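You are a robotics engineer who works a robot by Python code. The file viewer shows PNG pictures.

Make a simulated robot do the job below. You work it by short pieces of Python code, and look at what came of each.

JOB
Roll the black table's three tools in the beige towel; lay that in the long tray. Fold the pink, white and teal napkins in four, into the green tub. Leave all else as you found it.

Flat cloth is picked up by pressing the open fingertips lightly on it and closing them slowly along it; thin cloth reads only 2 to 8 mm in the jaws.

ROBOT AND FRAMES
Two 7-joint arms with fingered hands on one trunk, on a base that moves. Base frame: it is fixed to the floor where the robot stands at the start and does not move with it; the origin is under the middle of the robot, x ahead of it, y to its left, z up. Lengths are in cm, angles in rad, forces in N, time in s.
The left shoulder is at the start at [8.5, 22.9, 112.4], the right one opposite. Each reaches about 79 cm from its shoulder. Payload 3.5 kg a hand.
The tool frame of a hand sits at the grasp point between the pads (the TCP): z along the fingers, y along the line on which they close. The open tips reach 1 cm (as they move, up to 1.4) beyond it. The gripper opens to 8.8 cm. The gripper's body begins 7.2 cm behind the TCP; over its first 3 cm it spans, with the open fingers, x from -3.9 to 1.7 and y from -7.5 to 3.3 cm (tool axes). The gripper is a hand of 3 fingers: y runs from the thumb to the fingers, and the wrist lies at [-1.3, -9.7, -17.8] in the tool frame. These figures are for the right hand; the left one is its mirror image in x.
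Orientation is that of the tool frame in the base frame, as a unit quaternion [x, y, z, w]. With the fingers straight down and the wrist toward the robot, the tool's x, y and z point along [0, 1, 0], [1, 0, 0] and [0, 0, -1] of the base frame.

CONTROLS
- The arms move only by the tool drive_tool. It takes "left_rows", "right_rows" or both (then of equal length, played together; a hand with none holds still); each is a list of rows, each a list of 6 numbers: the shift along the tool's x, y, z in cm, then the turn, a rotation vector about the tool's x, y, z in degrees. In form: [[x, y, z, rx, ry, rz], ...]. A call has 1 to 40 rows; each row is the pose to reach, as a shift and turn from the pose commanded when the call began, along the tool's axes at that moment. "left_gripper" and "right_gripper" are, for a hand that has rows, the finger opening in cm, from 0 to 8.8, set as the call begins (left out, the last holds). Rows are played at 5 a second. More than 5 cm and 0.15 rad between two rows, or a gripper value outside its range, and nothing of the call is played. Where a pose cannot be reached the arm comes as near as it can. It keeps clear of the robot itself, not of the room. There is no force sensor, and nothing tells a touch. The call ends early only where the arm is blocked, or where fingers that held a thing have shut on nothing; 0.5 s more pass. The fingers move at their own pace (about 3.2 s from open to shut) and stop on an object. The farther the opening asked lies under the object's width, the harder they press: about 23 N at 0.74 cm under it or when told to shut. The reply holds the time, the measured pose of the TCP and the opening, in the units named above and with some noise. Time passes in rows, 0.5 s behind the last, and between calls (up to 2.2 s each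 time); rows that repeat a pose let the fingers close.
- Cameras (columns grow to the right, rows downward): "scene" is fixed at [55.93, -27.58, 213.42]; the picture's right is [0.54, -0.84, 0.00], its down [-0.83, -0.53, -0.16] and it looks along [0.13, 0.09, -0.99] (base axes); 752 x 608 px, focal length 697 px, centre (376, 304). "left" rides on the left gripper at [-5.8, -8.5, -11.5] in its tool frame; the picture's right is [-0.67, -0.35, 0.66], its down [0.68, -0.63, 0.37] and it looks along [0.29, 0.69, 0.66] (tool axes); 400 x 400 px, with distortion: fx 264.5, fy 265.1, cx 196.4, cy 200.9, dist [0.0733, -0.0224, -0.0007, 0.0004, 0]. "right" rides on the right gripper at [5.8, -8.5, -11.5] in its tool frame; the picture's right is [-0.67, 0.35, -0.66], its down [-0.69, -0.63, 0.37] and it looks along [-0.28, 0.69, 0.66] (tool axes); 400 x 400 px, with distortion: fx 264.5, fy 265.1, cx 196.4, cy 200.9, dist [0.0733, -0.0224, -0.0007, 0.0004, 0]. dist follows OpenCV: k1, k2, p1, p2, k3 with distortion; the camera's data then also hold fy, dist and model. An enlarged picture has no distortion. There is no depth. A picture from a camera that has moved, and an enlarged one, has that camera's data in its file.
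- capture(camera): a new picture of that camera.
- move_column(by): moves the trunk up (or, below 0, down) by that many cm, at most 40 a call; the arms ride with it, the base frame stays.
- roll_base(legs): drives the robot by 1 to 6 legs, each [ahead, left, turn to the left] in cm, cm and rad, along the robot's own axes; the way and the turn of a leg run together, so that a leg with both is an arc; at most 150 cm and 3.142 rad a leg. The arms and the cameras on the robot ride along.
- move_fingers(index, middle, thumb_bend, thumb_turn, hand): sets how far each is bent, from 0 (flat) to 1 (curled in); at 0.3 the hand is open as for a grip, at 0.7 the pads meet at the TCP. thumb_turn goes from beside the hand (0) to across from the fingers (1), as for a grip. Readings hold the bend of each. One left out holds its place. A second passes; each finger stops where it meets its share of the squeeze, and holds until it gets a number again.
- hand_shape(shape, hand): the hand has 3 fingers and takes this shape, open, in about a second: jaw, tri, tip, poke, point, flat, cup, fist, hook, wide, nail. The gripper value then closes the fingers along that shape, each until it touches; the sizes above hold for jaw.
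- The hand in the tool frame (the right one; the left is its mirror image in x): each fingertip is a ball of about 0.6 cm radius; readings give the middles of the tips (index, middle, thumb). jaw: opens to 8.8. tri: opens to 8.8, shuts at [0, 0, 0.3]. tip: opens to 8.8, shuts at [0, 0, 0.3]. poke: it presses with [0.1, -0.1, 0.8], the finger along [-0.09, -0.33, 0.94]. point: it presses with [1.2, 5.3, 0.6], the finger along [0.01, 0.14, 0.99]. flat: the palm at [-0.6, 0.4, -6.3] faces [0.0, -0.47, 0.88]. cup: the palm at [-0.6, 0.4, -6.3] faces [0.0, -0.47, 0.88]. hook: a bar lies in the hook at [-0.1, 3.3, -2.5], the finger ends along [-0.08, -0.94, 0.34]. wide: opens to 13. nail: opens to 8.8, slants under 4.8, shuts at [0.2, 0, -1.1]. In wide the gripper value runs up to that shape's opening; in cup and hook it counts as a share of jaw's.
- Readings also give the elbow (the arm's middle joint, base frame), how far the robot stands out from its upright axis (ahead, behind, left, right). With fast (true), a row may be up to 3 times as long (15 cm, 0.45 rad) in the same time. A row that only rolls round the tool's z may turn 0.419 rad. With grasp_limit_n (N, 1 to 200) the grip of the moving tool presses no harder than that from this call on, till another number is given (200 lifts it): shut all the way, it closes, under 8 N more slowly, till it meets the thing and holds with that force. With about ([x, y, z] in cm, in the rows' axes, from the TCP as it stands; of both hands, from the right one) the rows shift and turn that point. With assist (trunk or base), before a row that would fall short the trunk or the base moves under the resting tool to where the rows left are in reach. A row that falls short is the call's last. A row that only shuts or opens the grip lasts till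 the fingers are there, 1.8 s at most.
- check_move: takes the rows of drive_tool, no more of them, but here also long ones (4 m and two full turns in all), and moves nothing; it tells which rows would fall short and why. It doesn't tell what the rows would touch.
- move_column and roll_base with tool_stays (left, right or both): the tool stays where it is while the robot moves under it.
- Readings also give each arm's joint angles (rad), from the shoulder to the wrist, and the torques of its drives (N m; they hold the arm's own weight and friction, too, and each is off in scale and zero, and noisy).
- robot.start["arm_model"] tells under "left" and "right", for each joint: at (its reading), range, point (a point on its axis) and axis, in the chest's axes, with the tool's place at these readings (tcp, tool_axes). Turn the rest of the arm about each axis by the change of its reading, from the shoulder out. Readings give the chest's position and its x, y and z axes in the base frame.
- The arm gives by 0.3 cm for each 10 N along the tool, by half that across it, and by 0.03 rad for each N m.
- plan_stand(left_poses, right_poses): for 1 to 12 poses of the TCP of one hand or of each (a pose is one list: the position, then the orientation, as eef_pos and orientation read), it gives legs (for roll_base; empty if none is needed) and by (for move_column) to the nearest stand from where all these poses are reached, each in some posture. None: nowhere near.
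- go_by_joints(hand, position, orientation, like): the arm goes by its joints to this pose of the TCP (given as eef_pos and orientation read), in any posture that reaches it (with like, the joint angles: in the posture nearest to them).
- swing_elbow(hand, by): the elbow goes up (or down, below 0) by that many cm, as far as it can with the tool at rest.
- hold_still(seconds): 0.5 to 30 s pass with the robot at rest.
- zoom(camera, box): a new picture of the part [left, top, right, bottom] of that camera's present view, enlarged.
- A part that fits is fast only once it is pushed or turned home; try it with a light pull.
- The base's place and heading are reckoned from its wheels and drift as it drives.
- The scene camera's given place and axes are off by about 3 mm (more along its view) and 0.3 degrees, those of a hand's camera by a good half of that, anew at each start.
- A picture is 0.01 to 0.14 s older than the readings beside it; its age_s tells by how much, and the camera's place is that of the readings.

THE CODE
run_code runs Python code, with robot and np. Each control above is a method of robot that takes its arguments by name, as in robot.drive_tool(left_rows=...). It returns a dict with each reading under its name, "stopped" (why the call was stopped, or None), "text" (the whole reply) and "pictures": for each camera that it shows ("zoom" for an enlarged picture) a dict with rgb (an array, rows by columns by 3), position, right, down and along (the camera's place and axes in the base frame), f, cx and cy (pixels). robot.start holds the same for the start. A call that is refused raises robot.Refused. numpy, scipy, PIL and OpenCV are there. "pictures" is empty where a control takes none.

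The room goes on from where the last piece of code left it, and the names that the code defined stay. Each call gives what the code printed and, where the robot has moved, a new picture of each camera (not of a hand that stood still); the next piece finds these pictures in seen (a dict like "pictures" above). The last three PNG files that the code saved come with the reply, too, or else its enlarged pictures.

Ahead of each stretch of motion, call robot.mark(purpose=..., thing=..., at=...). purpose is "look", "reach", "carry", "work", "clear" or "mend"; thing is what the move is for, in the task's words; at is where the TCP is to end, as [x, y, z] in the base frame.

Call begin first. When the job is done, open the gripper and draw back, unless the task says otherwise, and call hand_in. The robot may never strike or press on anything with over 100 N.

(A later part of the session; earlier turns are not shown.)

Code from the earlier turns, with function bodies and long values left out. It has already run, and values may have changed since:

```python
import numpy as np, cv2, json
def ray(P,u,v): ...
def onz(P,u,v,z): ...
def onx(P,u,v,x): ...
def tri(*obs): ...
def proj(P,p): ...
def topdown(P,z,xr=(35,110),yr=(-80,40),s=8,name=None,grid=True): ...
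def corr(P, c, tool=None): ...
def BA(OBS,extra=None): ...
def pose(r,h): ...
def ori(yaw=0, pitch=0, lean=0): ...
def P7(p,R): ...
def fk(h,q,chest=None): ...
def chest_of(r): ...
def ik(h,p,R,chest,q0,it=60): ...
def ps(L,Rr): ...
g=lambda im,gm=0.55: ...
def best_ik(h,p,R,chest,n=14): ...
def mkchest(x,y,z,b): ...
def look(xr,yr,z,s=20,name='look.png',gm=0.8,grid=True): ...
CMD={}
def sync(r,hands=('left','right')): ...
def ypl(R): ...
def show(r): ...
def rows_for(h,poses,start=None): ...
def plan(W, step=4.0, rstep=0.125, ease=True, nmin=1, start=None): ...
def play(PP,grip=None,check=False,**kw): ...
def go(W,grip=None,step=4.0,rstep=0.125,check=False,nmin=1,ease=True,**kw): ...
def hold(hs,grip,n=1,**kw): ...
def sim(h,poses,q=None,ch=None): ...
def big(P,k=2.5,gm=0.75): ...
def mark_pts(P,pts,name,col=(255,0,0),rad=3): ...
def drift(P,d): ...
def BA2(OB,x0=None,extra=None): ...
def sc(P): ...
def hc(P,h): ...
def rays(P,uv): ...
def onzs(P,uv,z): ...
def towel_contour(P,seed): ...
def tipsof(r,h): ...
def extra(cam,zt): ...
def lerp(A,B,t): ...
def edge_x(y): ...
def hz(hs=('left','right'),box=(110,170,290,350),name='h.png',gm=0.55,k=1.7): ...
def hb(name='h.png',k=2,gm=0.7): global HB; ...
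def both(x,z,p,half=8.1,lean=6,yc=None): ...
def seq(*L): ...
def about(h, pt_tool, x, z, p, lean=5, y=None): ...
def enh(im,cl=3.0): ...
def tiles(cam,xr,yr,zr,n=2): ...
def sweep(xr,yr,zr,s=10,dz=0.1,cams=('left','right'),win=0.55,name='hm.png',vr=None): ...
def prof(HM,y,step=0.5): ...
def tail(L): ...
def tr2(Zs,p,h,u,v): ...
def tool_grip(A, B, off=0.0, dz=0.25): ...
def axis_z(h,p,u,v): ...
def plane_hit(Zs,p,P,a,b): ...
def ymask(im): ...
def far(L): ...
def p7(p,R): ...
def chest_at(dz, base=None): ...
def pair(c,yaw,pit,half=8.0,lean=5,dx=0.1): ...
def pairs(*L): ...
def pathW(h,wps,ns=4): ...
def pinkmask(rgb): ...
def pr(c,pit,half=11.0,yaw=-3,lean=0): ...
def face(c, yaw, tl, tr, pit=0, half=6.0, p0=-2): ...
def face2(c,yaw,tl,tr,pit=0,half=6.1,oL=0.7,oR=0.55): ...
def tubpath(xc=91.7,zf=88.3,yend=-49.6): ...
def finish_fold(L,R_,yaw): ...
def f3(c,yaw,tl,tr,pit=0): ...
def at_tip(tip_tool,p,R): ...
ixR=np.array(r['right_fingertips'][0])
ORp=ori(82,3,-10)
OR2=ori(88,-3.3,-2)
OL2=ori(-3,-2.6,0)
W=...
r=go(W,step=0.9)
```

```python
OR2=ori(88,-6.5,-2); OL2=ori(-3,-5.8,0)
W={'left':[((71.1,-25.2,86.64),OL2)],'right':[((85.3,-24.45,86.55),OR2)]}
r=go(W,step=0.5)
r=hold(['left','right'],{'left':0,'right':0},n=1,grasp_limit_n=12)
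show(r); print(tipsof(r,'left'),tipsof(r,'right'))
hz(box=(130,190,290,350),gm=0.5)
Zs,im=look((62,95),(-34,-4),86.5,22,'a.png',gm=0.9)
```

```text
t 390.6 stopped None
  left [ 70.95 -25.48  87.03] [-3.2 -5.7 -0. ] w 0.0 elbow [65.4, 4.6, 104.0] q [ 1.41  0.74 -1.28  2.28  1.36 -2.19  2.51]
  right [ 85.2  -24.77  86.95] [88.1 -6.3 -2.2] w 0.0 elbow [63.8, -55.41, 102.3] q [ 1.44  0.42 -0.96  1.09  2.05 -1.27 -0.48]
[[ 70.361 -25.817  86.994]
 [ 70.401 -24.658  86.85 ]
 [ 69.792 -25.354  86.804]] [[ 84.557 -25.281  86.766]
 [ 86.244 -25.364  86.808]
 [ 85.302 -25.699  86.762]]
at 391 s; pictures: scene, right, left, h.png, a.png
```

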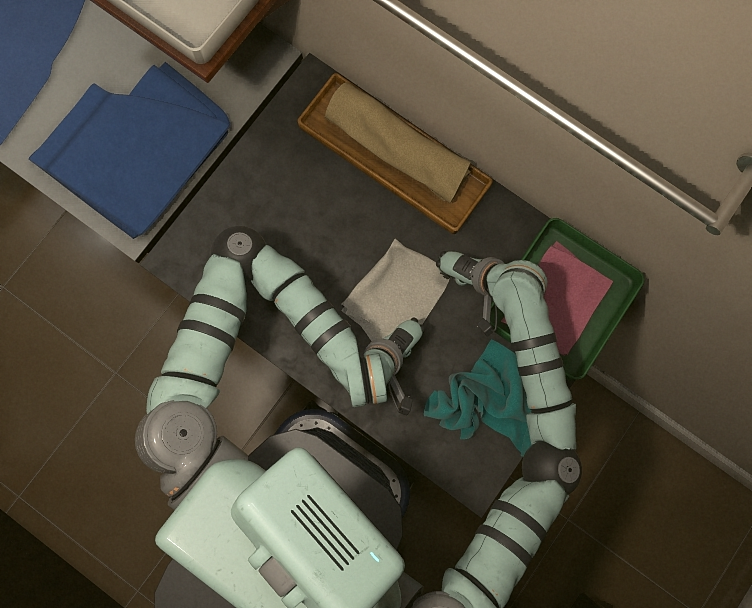

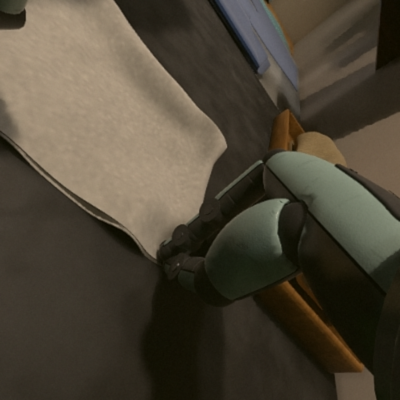

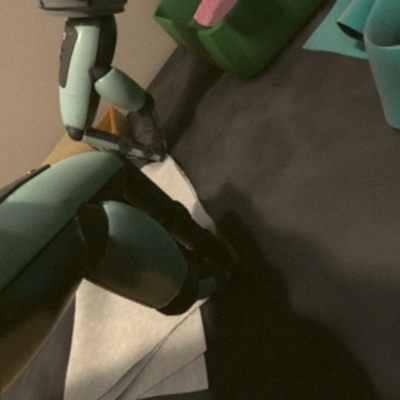

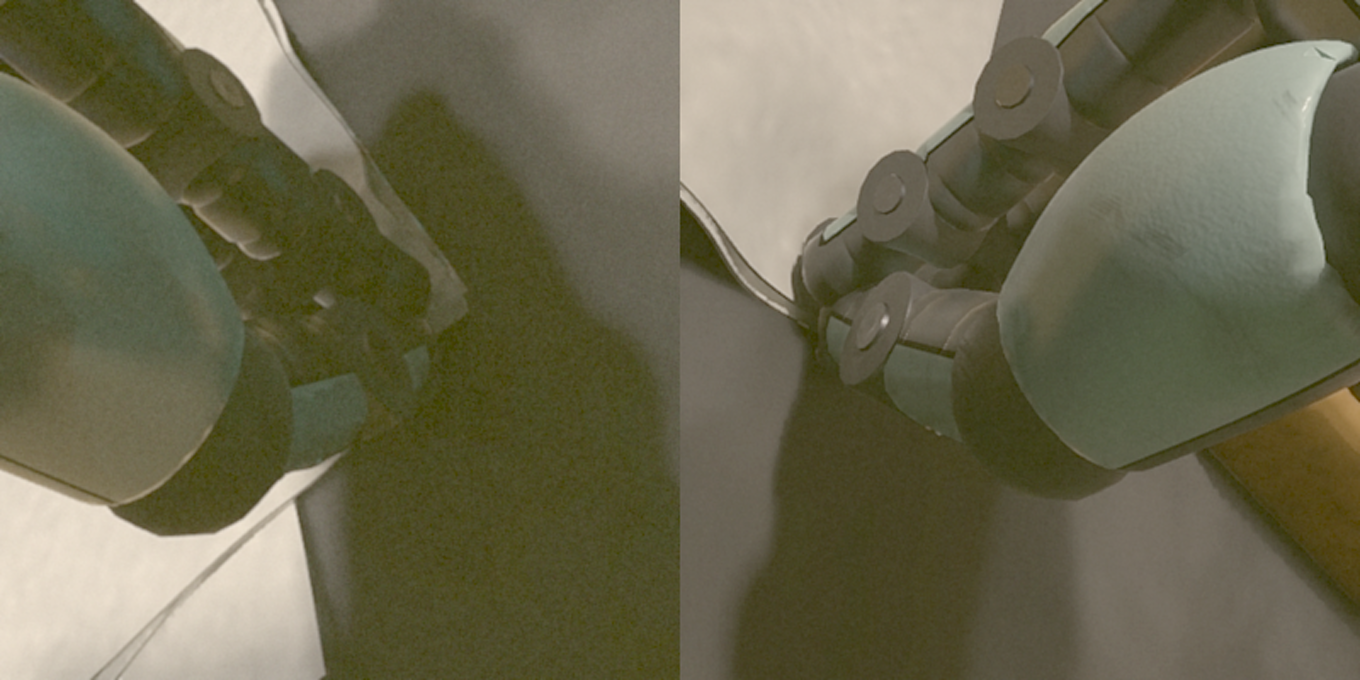

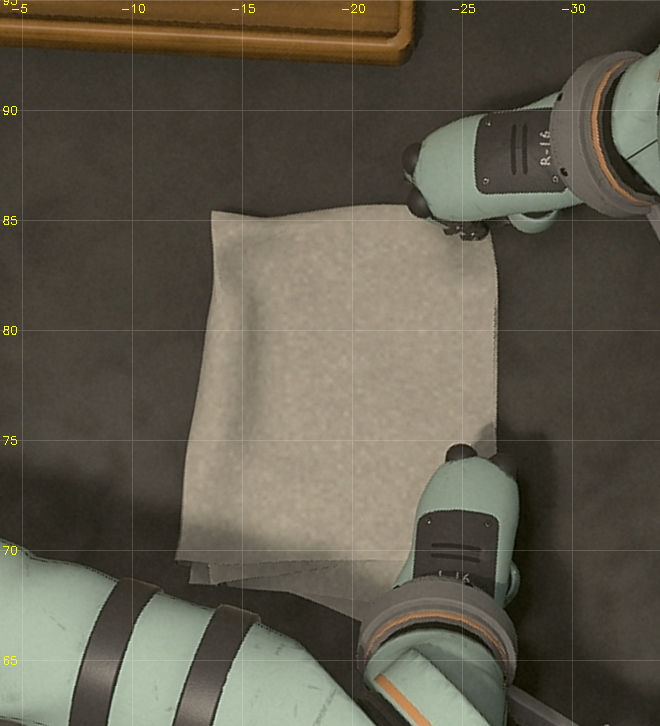

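```python
OR2=ori(88,0,-2); OL2=ori(-3,0.8,0)
W={'left':[((71.1,-25.0,87.9),ori(-3,-3,0)),((71.2,-24.85,88.3),OL2)],'right':[((85.3,-24.4,87.9),ori(88,-4,-2)),((85.2,-24.2,88.3),OR2)]}
r=go(W,step=0.6)
r=hold(['left','right'],{'left':3.4,'right':3.4},n=1)
show(r)
hb()
```

```text
!! left off by [ 0.07 -0.12  0.04] time_s: 392.1
left_eef_pos: [71.27, -24.97, 88.34]
left_orientation: [0.724, 0.69, -0.005, -0.005]
left_gripper_width: 0.0
left_shape: jaw
left_bend: [0.72, 0.73, 0.66, 1.0]
left_fingertips: [[-0.54, -0.19, 0.16], [0.84, -0.19, 0.11], [0.08, -0.83, 0.1]]
left_joint angles: [1.449, 0.771, -1.216, 2.248, 1.524, -2.133, 2.436]
left_joint torques: [11.58, 2.58, 4.83, 0.31, -0.45, -0.2, 0.1]
left_elbow
!! right off by [ 0.01 -0.14 -0.05] time_s: 392.1
left_eef_pos: [71.27, -24.97, 88.34]
left_orientation: [0.724, 0.69, -0.005, -0.005]
left_gripper_width: 0.0
left_shape: jaw
left_bend: [0.72, 0.73, 0.66, 1.0]
left_fingertips: [[-0.54, -0.19, 0.16], [0.84, -0.19, 0.11], [0.08, -0.83, 0.1]]
left_joint angles: [1.449, 0.771, -1.216, 2.248, 1.524, -2.133, 2.436]
left_joint torques: [11.58, 2.58, 4.83, 0.31, -0.45, -0.2, 0.1]
left_elbow
t 393.9 stopped None
  left [ 71.28 -24.97  88.3 ] [-2.8  0.8 -0. ] w 3.43 elbow [65.5, 5.2, 105.7] q [ 1.45  0.77 -1.22  2.25  1.52 -2.13  2.44]
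  right [ 85.22 -24.27  88.25] [88.1 -0.  -2.1] w 3.29 elbow [64.5, -53.9, 104.6] q [ 1.52  0.4  -1.02  1.08  2.04 -1.35 -0.37]
at 394 s; pictures: scene, right, left, h.png
```

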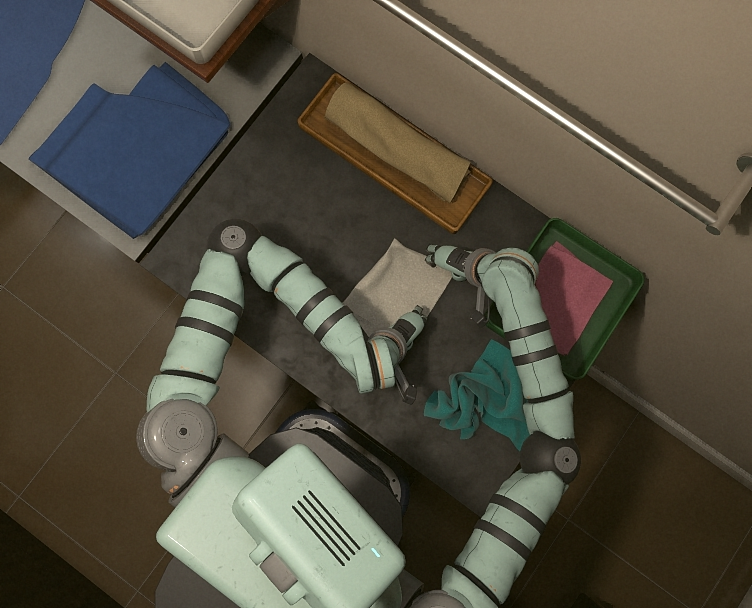

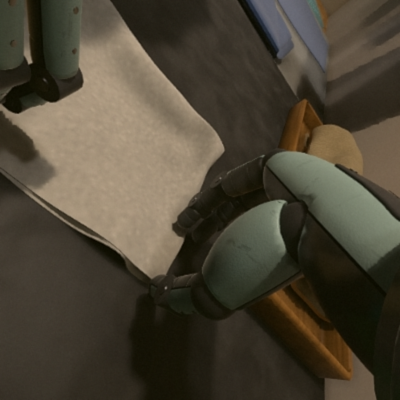

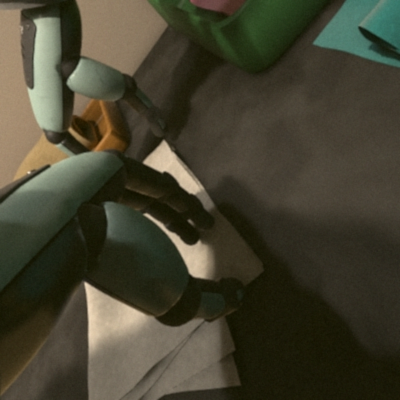

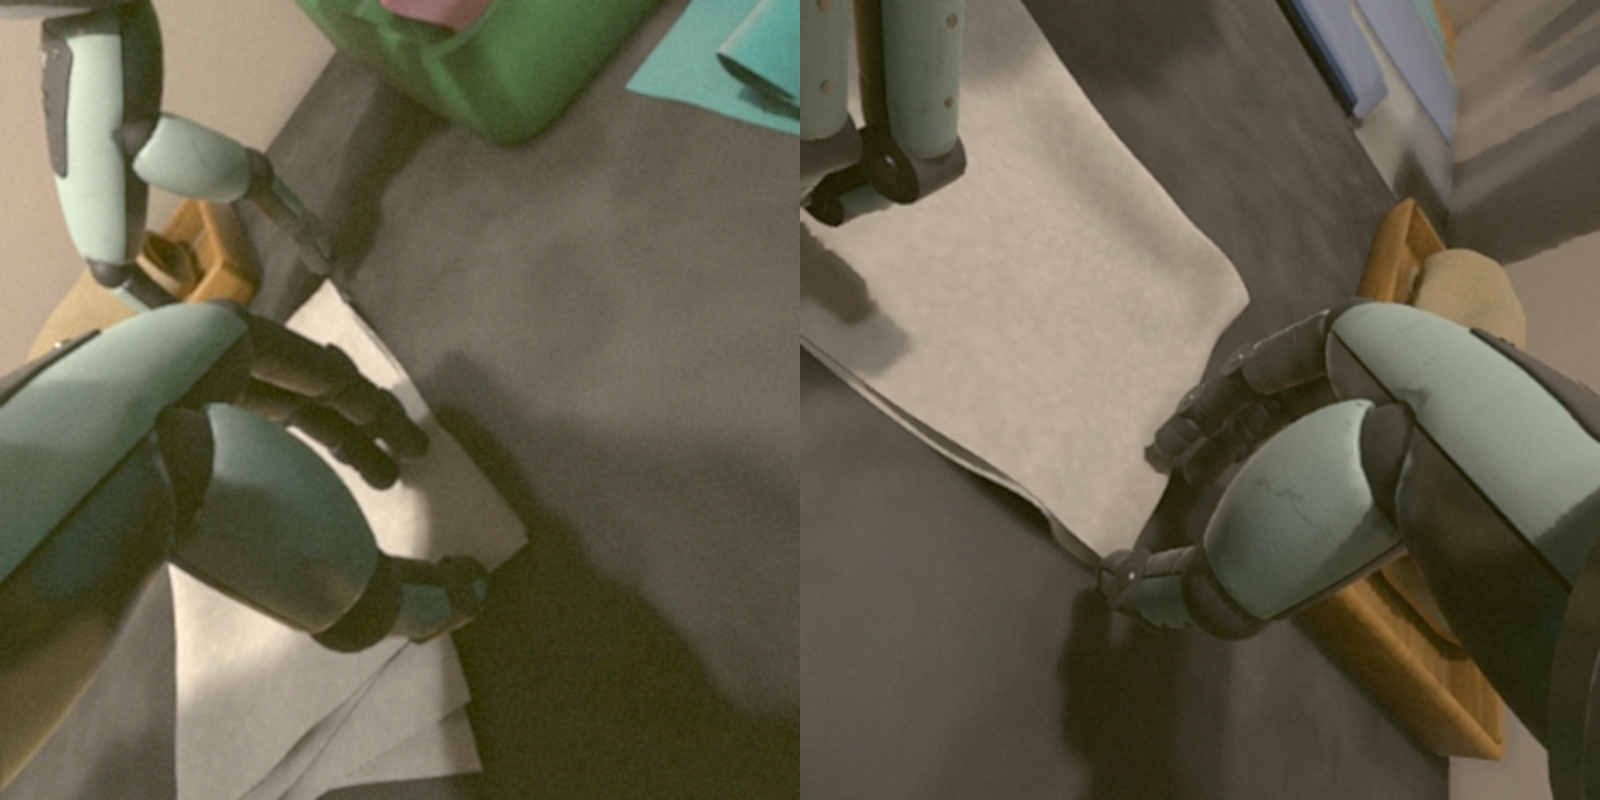

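```python
for u,v in [(305,563),(340,540),(368,480),(410,355)]: print('R',np.round(onz(HB['right'],u,v,86.6),2))
for u,v in [(527,541),(470,700),(481,771),(452,632),(470,465)]: print('L',np.round(onz(HB['left'],u,v,86.0),2))
W={'left':[((71.2,-24.85,86.76),OL2)],'right':[((85.1,-24.25,86.7),OR2)]}
r=go(W,step=0.6)
show(r); print(tipsof(r,'left'),tipsof(r,'right'))
r=hold(['left','right'],{'left':0,'right':0},n=1,grasp_limit_n=12)
show(r); print(tipsof(r,'left'),tipsof(r,'right'))
hz(box=(130,190,290,350),gm=0.5)
Zs,im=look((62,95),(-34,-4),86.5,22,'a.png',gm=0.9)
```

```text
R [ 85.18 -26.1   86.6 ]
R [ 85.87 -24.84  86.6 ]
R [ 85.85 -22.47  86.6 ]
R [ 85.09 -16.34  86.6 ]
L [ 69.59 -26.2   86.  ]
L [ 67.51 -22.4   86.  ]
L [ 66.16 -21.8   86.  ]
L [ 69.13 -22.84  86.  ]
L [ 72.67 -26.16  86.  ]
t 395.0 stopped None
  left [ 71.21 -24.86  87.1 ] [-2.8  0.5 -0. ] w 3.47 elbow [65.3, 5.4, 104.6] q [ 1.41  0.76 -1.23  2.24  1.46 -2.12  2.42]
  right [ 85.03 -24.14  87.03] [88.1 -0.3 -2.1] w 3.33 elbow [64.3, -53.8, 103.8] q [ 1.5   0.39 -1.02  1.07  2.02 -1.33 -0.39]
[[ 73.463 -25.429  86.811]
 [ 73.555 -24.152  86.84 ]
 [ 68.914 -24.689  86.91 ]] [[ 84.607 -21.993  86.642]
 [ 86.01  -21.89   86.703]
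 [ 84.985 -26.509  86.88 ]]
t 398.2 stopped None
  left [ 71.19 -24.85  87.15] [-2.8  0.6 -0.1] w 0.0 elbow [65.3, 5.4, 104.6] q [ 1.41  0.77 -1.23  2.24  1.47 -2.12  2.42]
  right [ 84.96 -24.16  86.97] [88.1 -0.1 -2.1] w 0.0 elbow [64.3, -53.8, 103.8] q [ 1.5   0.39 -1.02  1.07  2.02 -1.33 -0.39]
[[ 72.226 -25.501  86.7  ]
 [ 72.398 -23.827  86.847]
 [ 71.068 -24.815  86.801]] [[ 84.473 -23.333  86.824]
 [ 86.014 -24.516  86.827]
 [ 84.951 -24.419  86.699]]
at 398 s; pictures: scene, right, left, h.png, a.png
```

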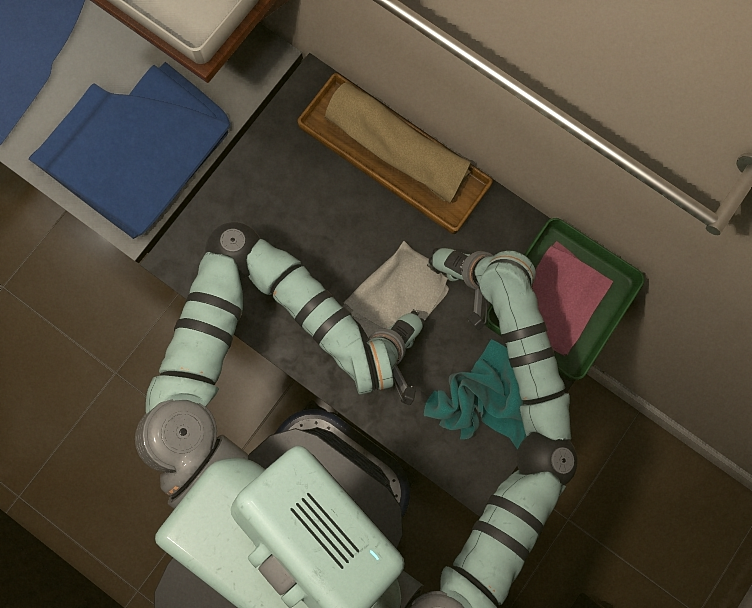

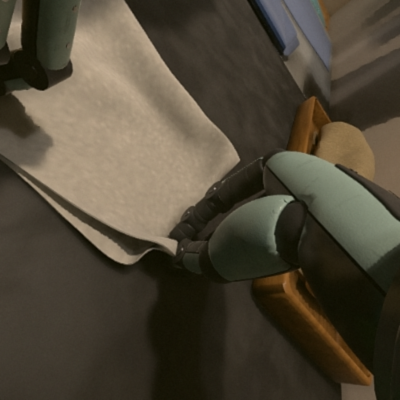

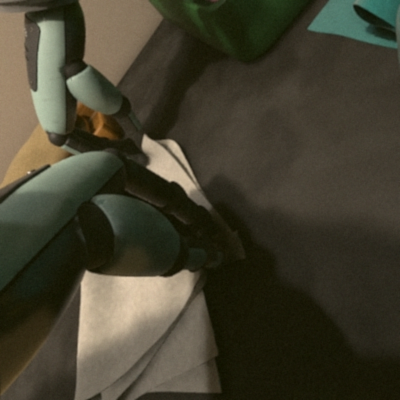

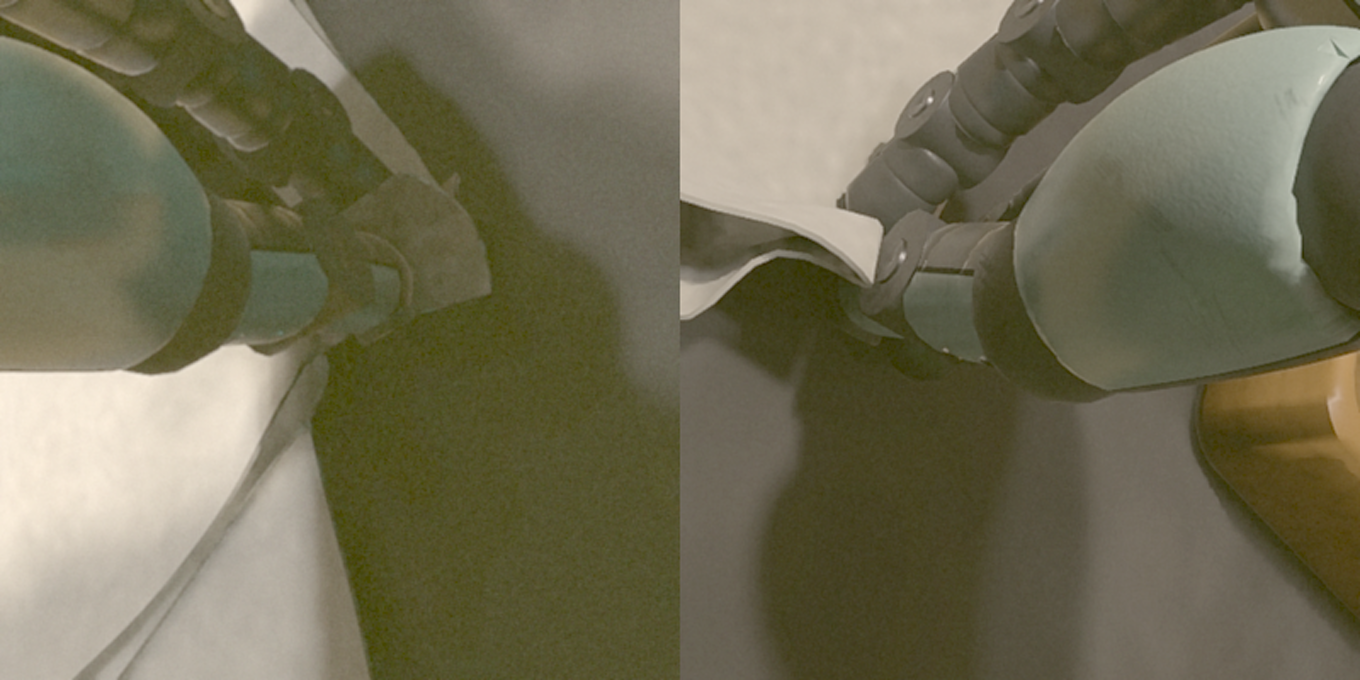

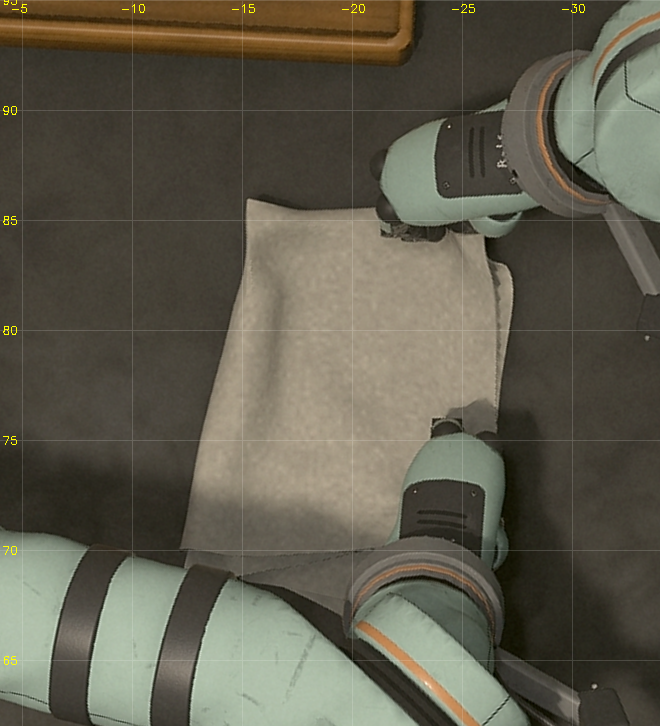

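```python
W={'left':[((71.1,-24.4,89.3),OL2),((70.6,-22.0,93.3),ori(-7,0,0))],'right':[((85.0,-23.9,88.7),OR2),((84.5,-22.0,91.8),ori(84,0,-3))]}
r=go(W,step=0.9)
show(r)
Zs,im=look((62,95),(-34,-4),86.2,26,'a.png',gm=0.9)
hb(gm=0.6)
```

```text
t 400.6 stopped None
  left [ 70.62 -21.96  93.3 ] [-7.2  0.   0.2] w 0.0 elbow [64.4, 8.8, 109.4] q [ 1.51  0.93 -1.12  2.37  1.64 -2.09  2.32]
  right [ 84.44 -21.88  91.77] [84.   0.2 -2.9] w 0.0 elbow [64.9, -53.3, 106.71] q [ 1.59  0.4  -1.03  1.15  1.99 -1.33 -0.19]
at 401 s; pictures: scene, right, left, a.png, h.png
```

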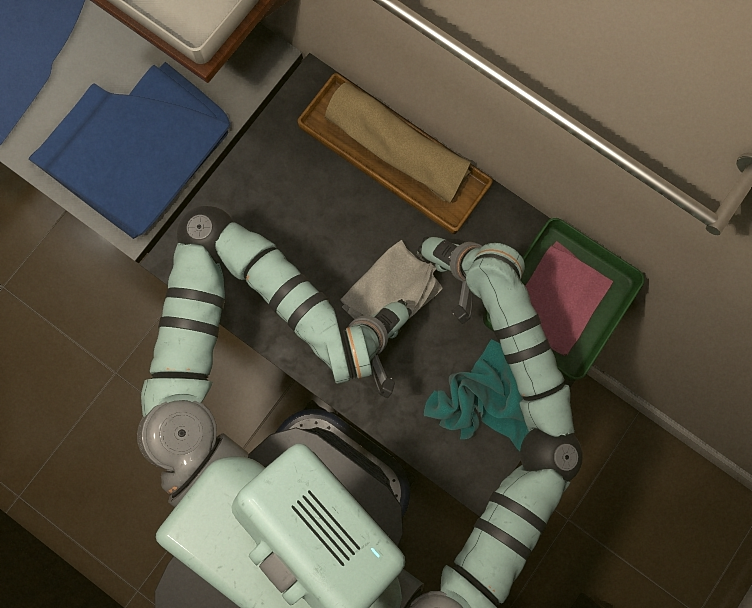

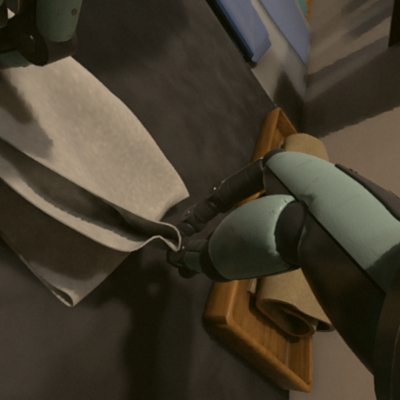

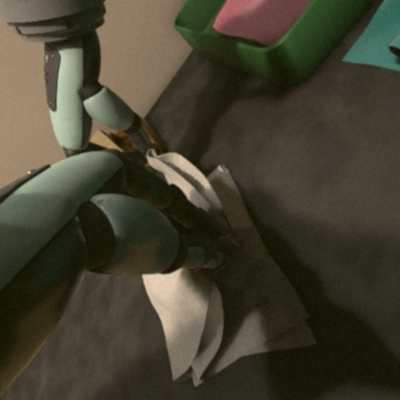

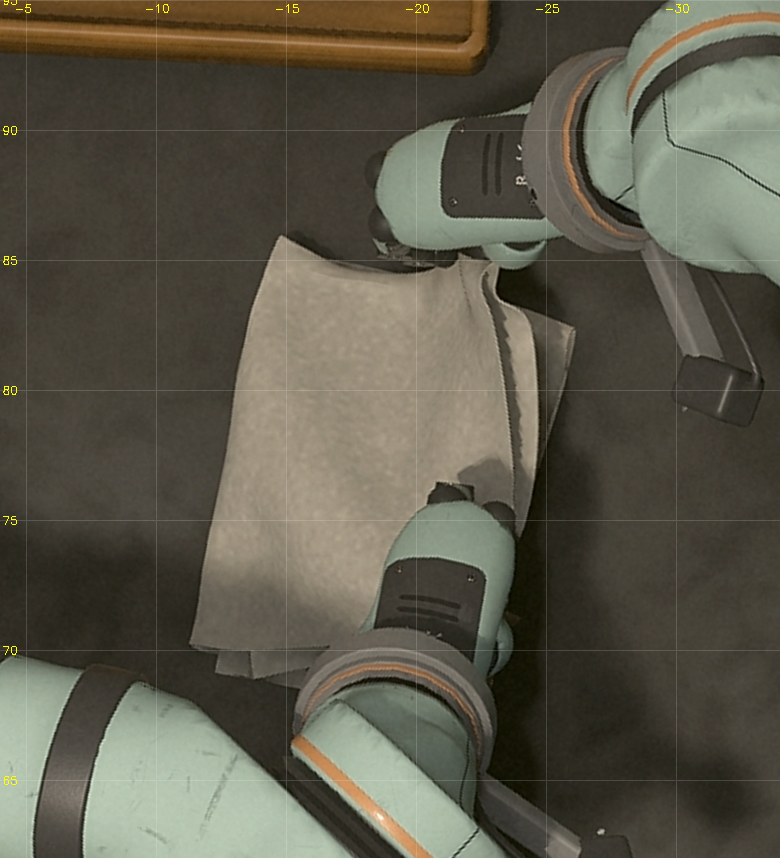

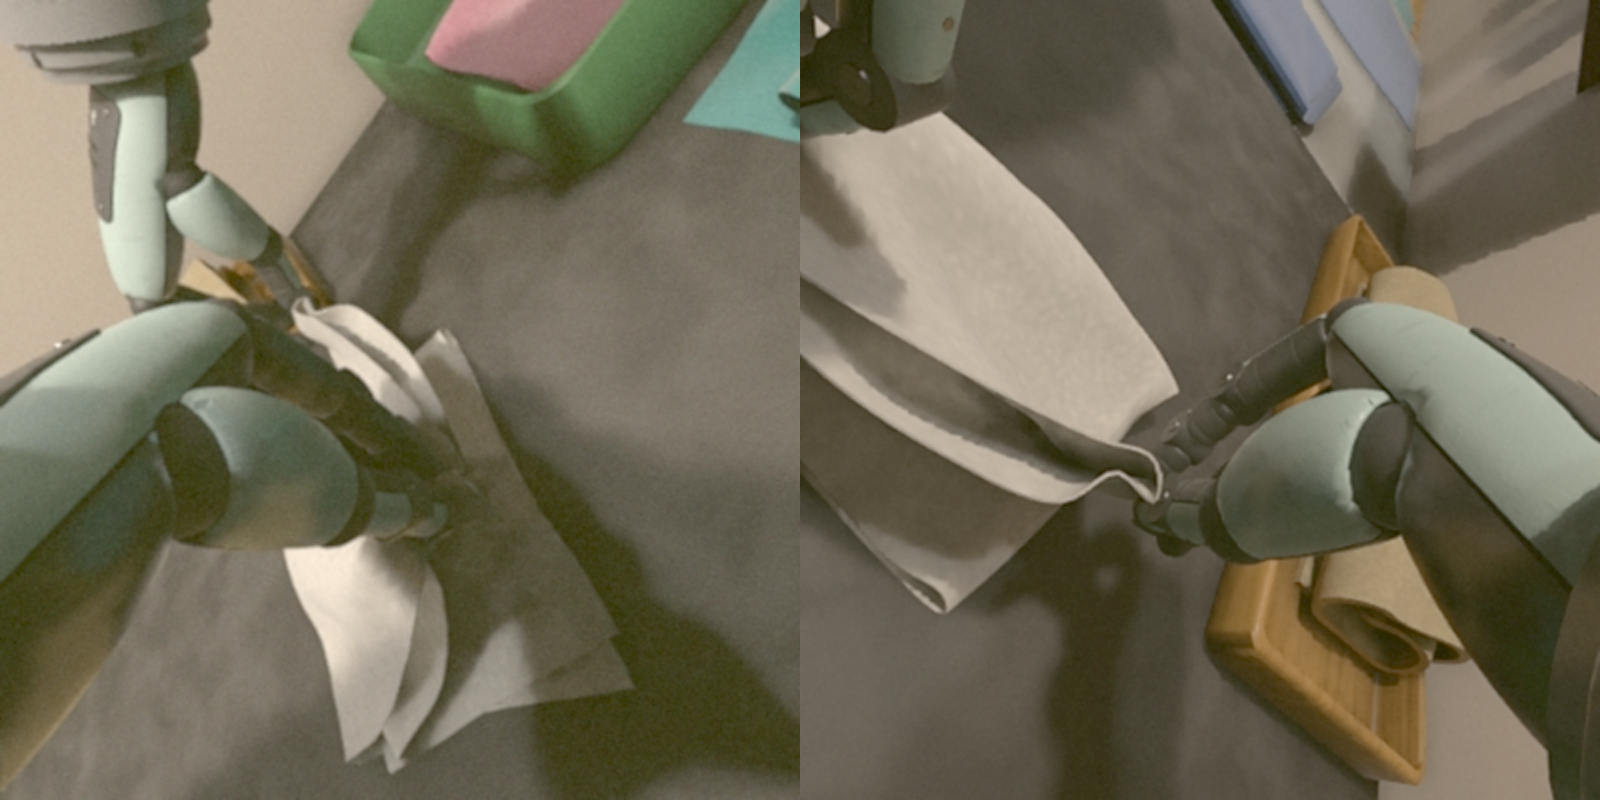

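```python
Fl=onz(HB['right'],146,611,86.3); Ni=onz(HB['left'],617,635,86.0); No=onz(HB['left'],633,687,85.95); Fl2=onz(HB['left'],446,331,86.3)
print(Fl,Fl2,Ni,No)
Nt=(0.6*Ni+0.4*No)[:2]; Ft=Fl[:2]
e1=(Ft-Nt)/np.linalg.norm(Ft-Nt); e2=np.array([-e1[1],e1[0]]); ang=np.degrees(np.arctan2(e1[1],e1[0])); print(ang,np.linalg.norm(Ft-Nt))
pL=Nt+(3.94-1.05)*e1+1.28*e2; pR=Ft+(-1.2+0.5)*e1+(3.75-0.83)*e2
print(pL,pR,np.linalg.norm(pL-pR), np.linalg.norm(CMD['left'][0]-CMD['right'][0]))
```

```text
[ 82.307 -25.769  86.3  ] [ 82.018 -25.681  86.3  ] [ 67.223 -22.013  86.   ] [ 66.    -21.328  85.95 ]
-14.509366463892047 16.08577614208379
[ 69.852 -21.224] [ 82.36  -22.767] 12.602937014564127 13.980700983856288
at 401 s; pictures: none, as the robot has not moved
```

```python
OL3=ori(-19,0,0); OR3=ori(72,0,-3)
W={'left':[((69.2,-20.6,91.5),OL3),((68.9,-20.9,87.7),OL3)],'right':[((82.8,-22.2,90.5),OR3),((82.4,-22.9,87.7),OR3)]}
for h in W: sim(h,pathW(h,W[h]))
r=go(W,step=0.9)
show(r)
Zs,im=look((62,95),(-34,-4),86.2,26,'a.png',gm=0.9)
hb(gm=0.6)
```

```text
left q [ 1.23  0.96 -1.07  2.42  1.33 -1.89  1.96] margin 0.08 err 0.03 elbow [ 62.  12. 103.] wrist [ 60. -17. 105.] reach 26.2
right q [ 1.51  0.49 -1.13  1.38  1.73 -1.14  0.12] margin 0.83 err 0.01 elbow [ 64. -56. 105.] wrist [ 80. -32. 106.] reach 49.0
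t 402.9 stopped None
  left [ 68.9  -20.87  87.76] [-19.    0.1   0.1] w 0.0 elbow [61.4, 12.0, 102.91] q [ 1.22  0.96 -1.06  2.43  1.34 -1.91  1.97]
  right [ 82.31 -22.78  87.69] [71.9 -0.3 -2.8] w 0.0 elbow [64.1, -56.7, 104.7] q [ 1.51  0.5  -1.13  1.4   1.71 -1.14  0.14]
at 404 s; pictures: scene, right, left, a.png, h.png
```

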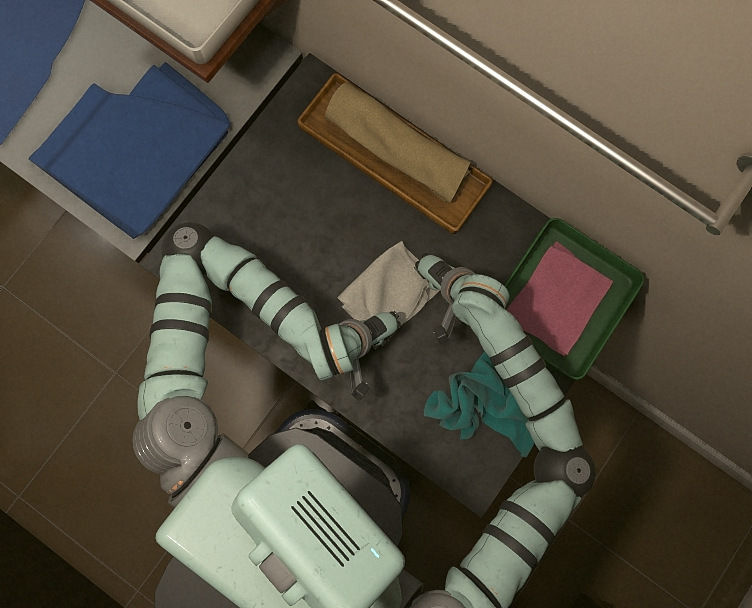

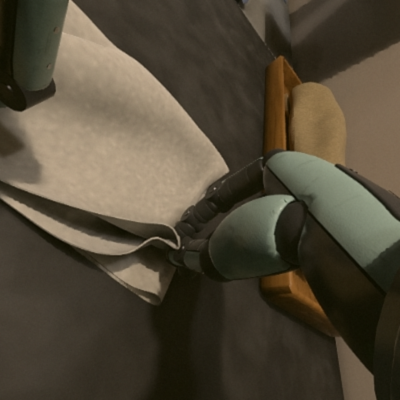

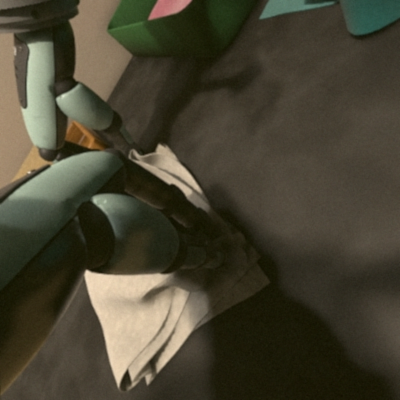

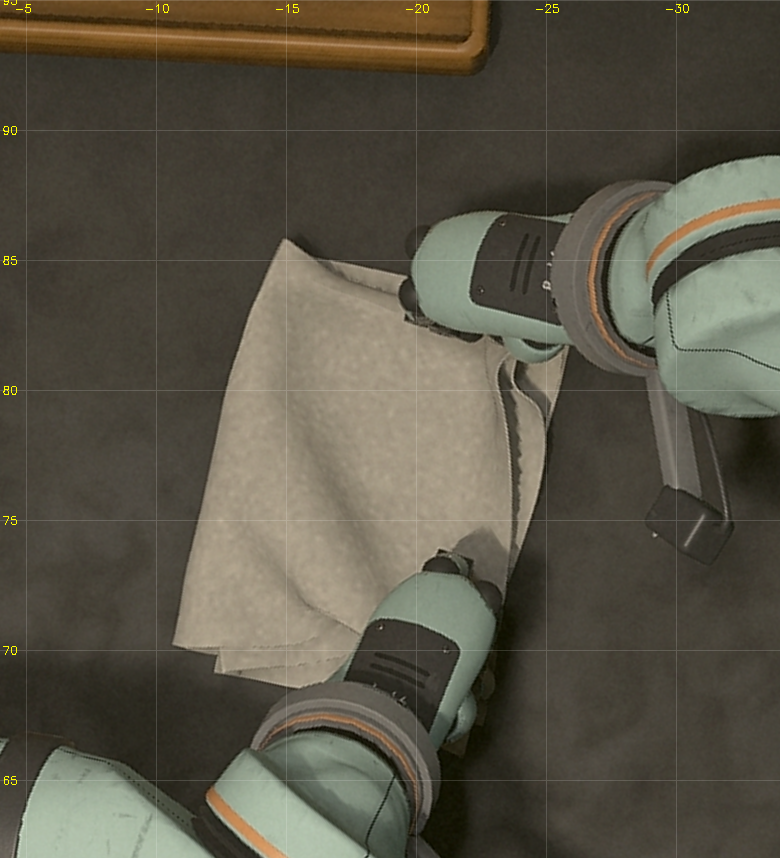

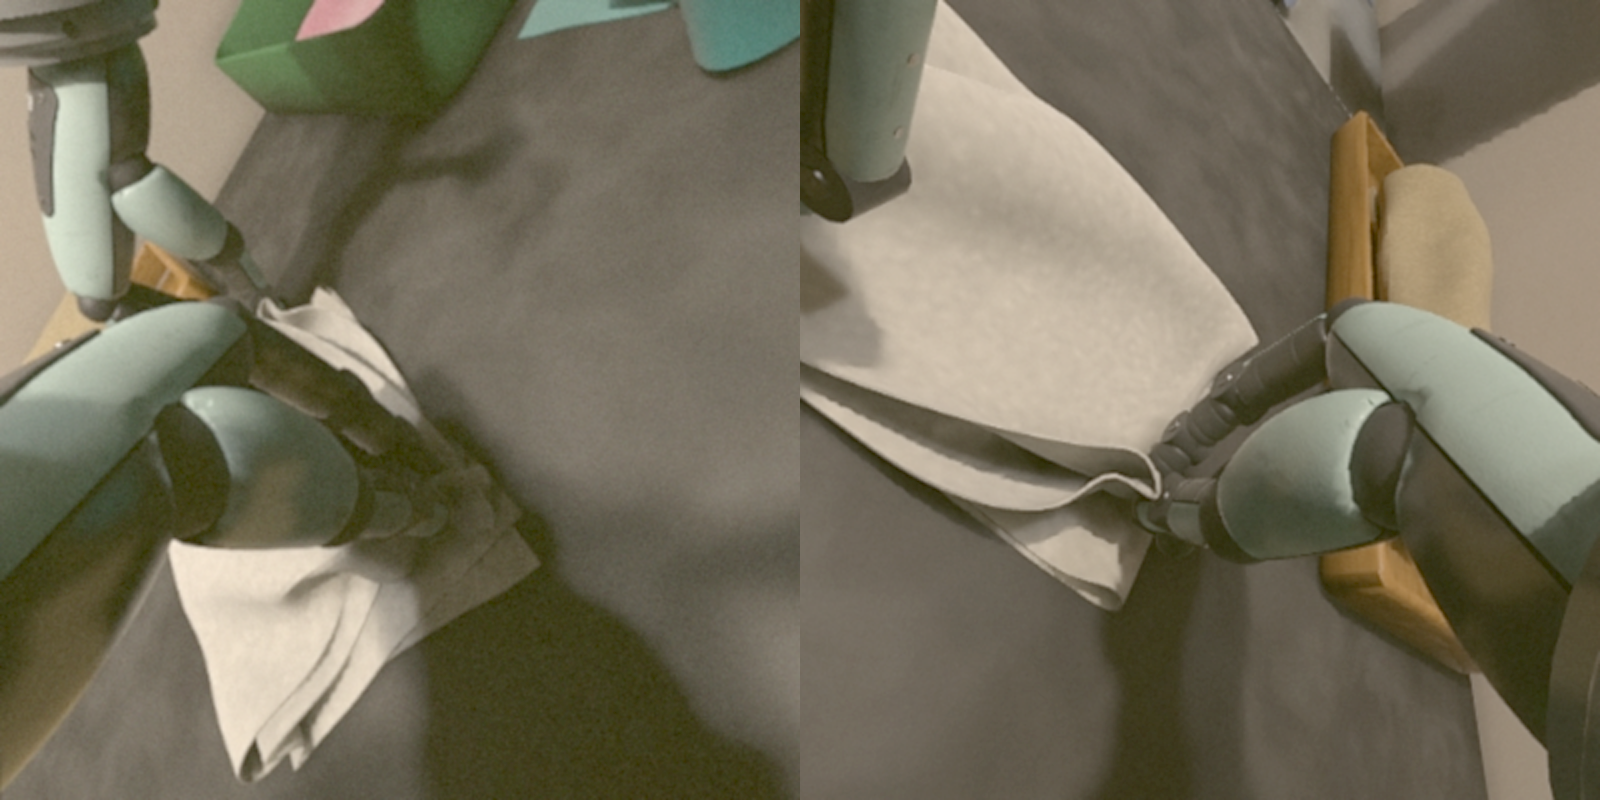

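```python
def out(h,d,dz,R=None):
    p,R0=CMD[h]; y=R0.apply([0,1,0]); y[2]=0
    return (p-d*y+np.array([0,0,dz]),R0 if R is None else R)
W={h:[out(h,0.7,0.2),out(h,1.3,0.5)] for h in ('left','right')}
r=go(W,grip={'left':3.0,'right':3.0},step=0.25)
W={'left':[out('left',0.3,2.2),((69.5,-16.5,93),ori(-55,0,0))],'right':[out('right',0.3,2.2),((83,-20.5,93),ori(73,0,-4))]}
for h in W: sim(h,pathW(h,W[h]))
r=go(W,step=1.6)
show(r)
Zs,im=look((62,95),(-34,-4),86.2,26,'a.png',gm=0.9)
hb(gm=0.6)
```

```text
left q [ 1.07  1.24 -0.71  2.35  1.68 -1.35  0.8 ] margin 0.03 err 0.23 elbow [ 56.  19. 106.] wrist [ 65.  -8. 111.] reach 28.1
right q [ 1.62  0.44 -1.1   1.31  1.81 -1.23  0.14] margin 0.85 err 0.02 elbow [ 65. -54. 108.] wrist [ 80. -30. 111.] reach 50.1
t 407.7 stopped None
  left [ 69.5  -16.44  93.01] [-55.   -0.2  -0.2] w 3.04 elbow [55.6, 19.0, 105.8] q [ 1.05  1.24 -0.68  2.36  1.69 -1.37  0.81]
  right [ 82.95 -20.36  93.  ] [72.8 -0.  -3.9] w 3.13 elbow [65.0, -54.2, 108.4] q [ 1.64  0.45 -1.12  1.32  1.82 -1.21  0.16]
at 408 s; pictures: scene, right, left, a.png, h.png
```

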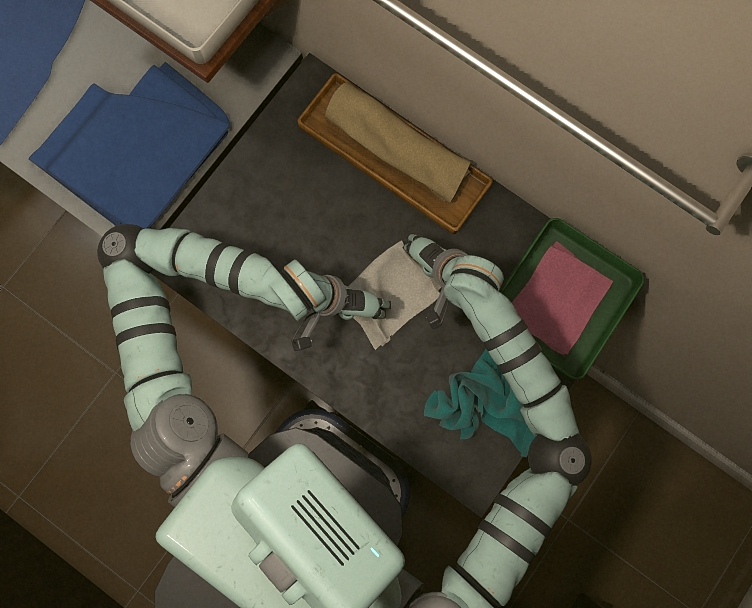

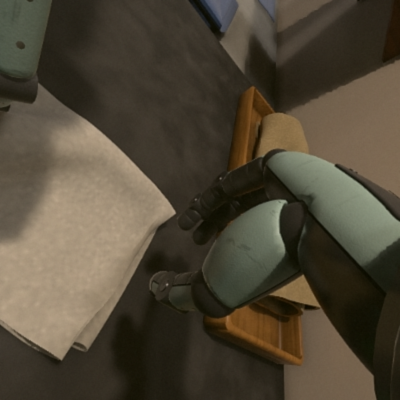

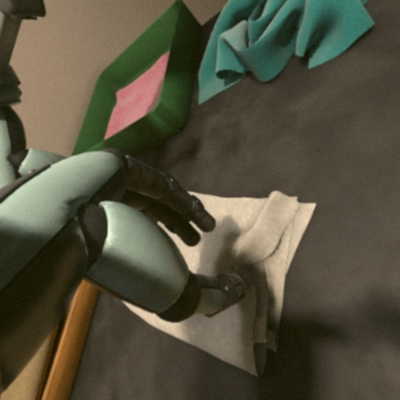

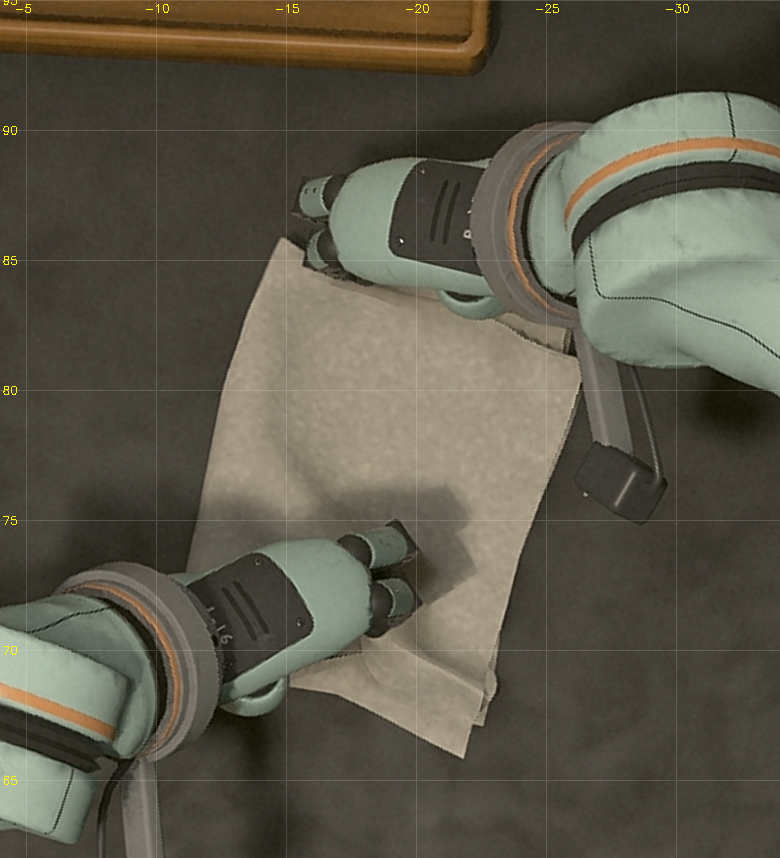

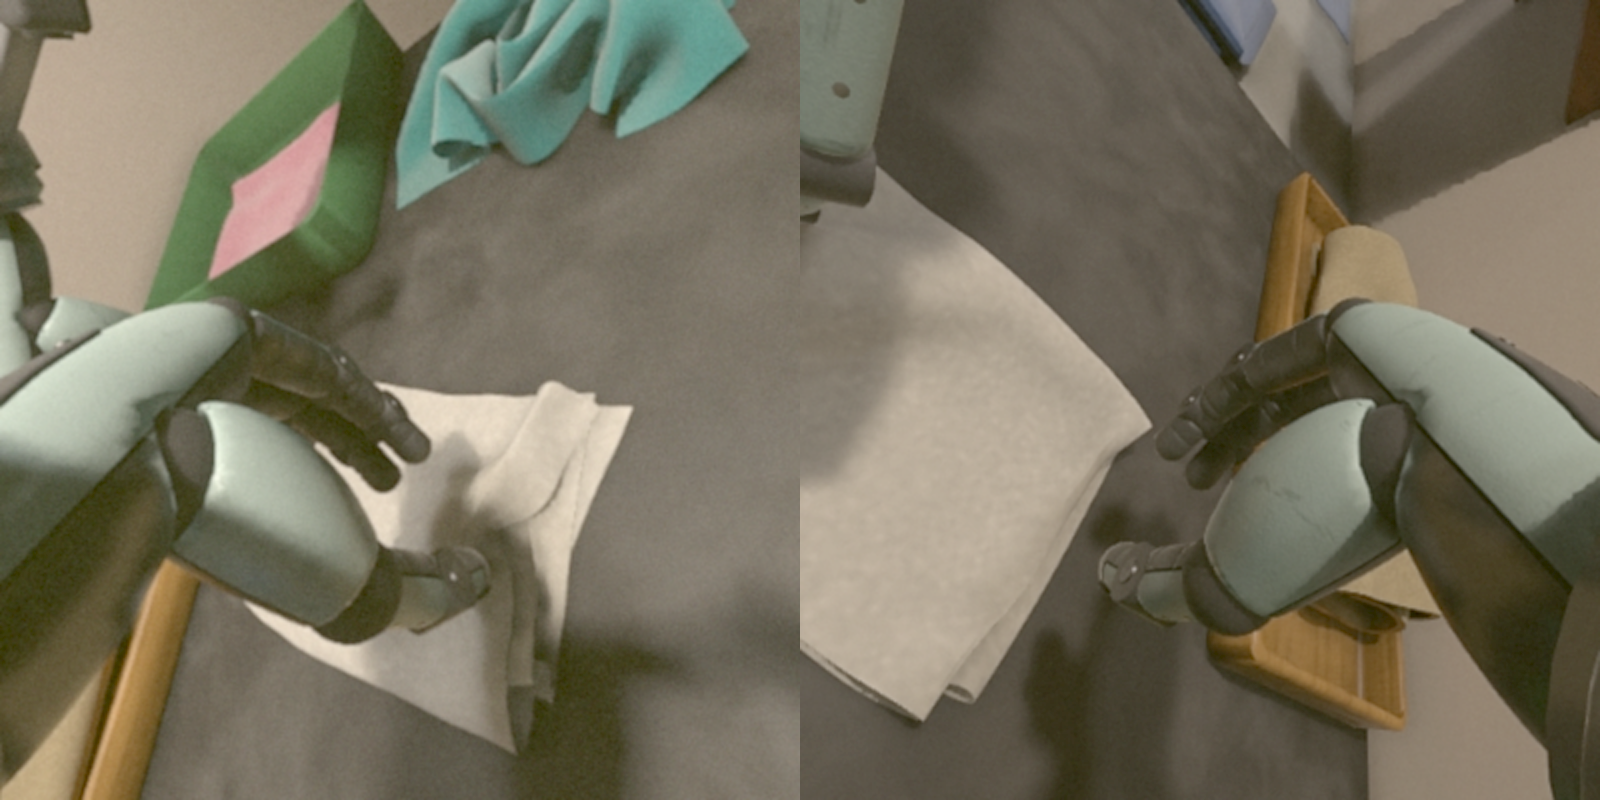

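```python
robot.mark(purpose='reach',thing='white napkin, folded edge',at=[77.4,-13.5,87])
for u,v in [(353,428),(290,352),(180,247)]: print(np.round(onz(HB['right'],u,v,87.2),2))
print(np.round(onz(HB['left'],517,753,87.0),2))
yw=-13; e1=np.array([np.cos(np.radians(yw)),np.sin(np.radians(yw))]); e2=np.array([-e1[1],e1[0]])
pL=np.array([72.2,-11.0])-1.5*e2; pR=np.array([83.3,-13.4])-1.3*e2
OL4=ori(yw-90,0.6,0); OR4=ori(yw+90,-1.3,-3)
W={'left':[((70.8,-13.8,92),ori(-90,0,0)),((*pL,90),OL4)],'right':[((83,-16.5,92),ori(76,-1,-3)),((*pR,90),OR4)]}
for h in W: sim(h,pathW(h,W[h]))
r=go(W,grip={'left':3.5,'right':3.3})
show(r); print(tipsof(r,'left'),tipsof(r,'right'))
hb(gm=0.6)
```

```text
[ 85.89 -14.34  87.2 ]
[ 81.84 -12.74  87.2 ]
[ 76.27 -11.49  87.2 ]
[ 69.94 -10.53  87.  ]
left q [ 1.01  1.14 -0.65  1.93  2.34 -1.6  -0.38] margin 0.23 err 0.01 elbow [ 57.  18. 103.] wrist [ 75.  -3. 108.] reach 38.3
right q [ 1.63  0.25 -1.11  1.07  1.82 -1.16 -0.02] margin 0.65 err 0.02 elbow [ 65. -48. 106.] wrist [ 81. -25. 108.] reach 53.4
t 409.9 stopped None
  left [ 71.82 -12.43  89.99] [-103.3    0.4    0.1] w 3.5 elbow [56.2, 17.8, 103.0] q [ 1.    1.15 -0.64  1.94  2.34 -1.6  -0.38]
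  right [ 82.94 -14.52  89.95] [76.7 -1.1 -3.3] w 3.36 elbow [64.7, -48.5, 106.4] q [ 1.63  0.25 -1.11  1.1   1.8  -1.16  0.01]
[[ 70.794 -14.549  89.745]
 [ 72.157 -14.871  89.647]
 [ 72.32  -10.06   89.845]] [[ 82.996 -12.226  89.694]
 [ 84.326 -12.488  89.654]
 [ 82.403 -16.743  89.756]]
at 410 s; pictures: scene, right, left, h.png
```

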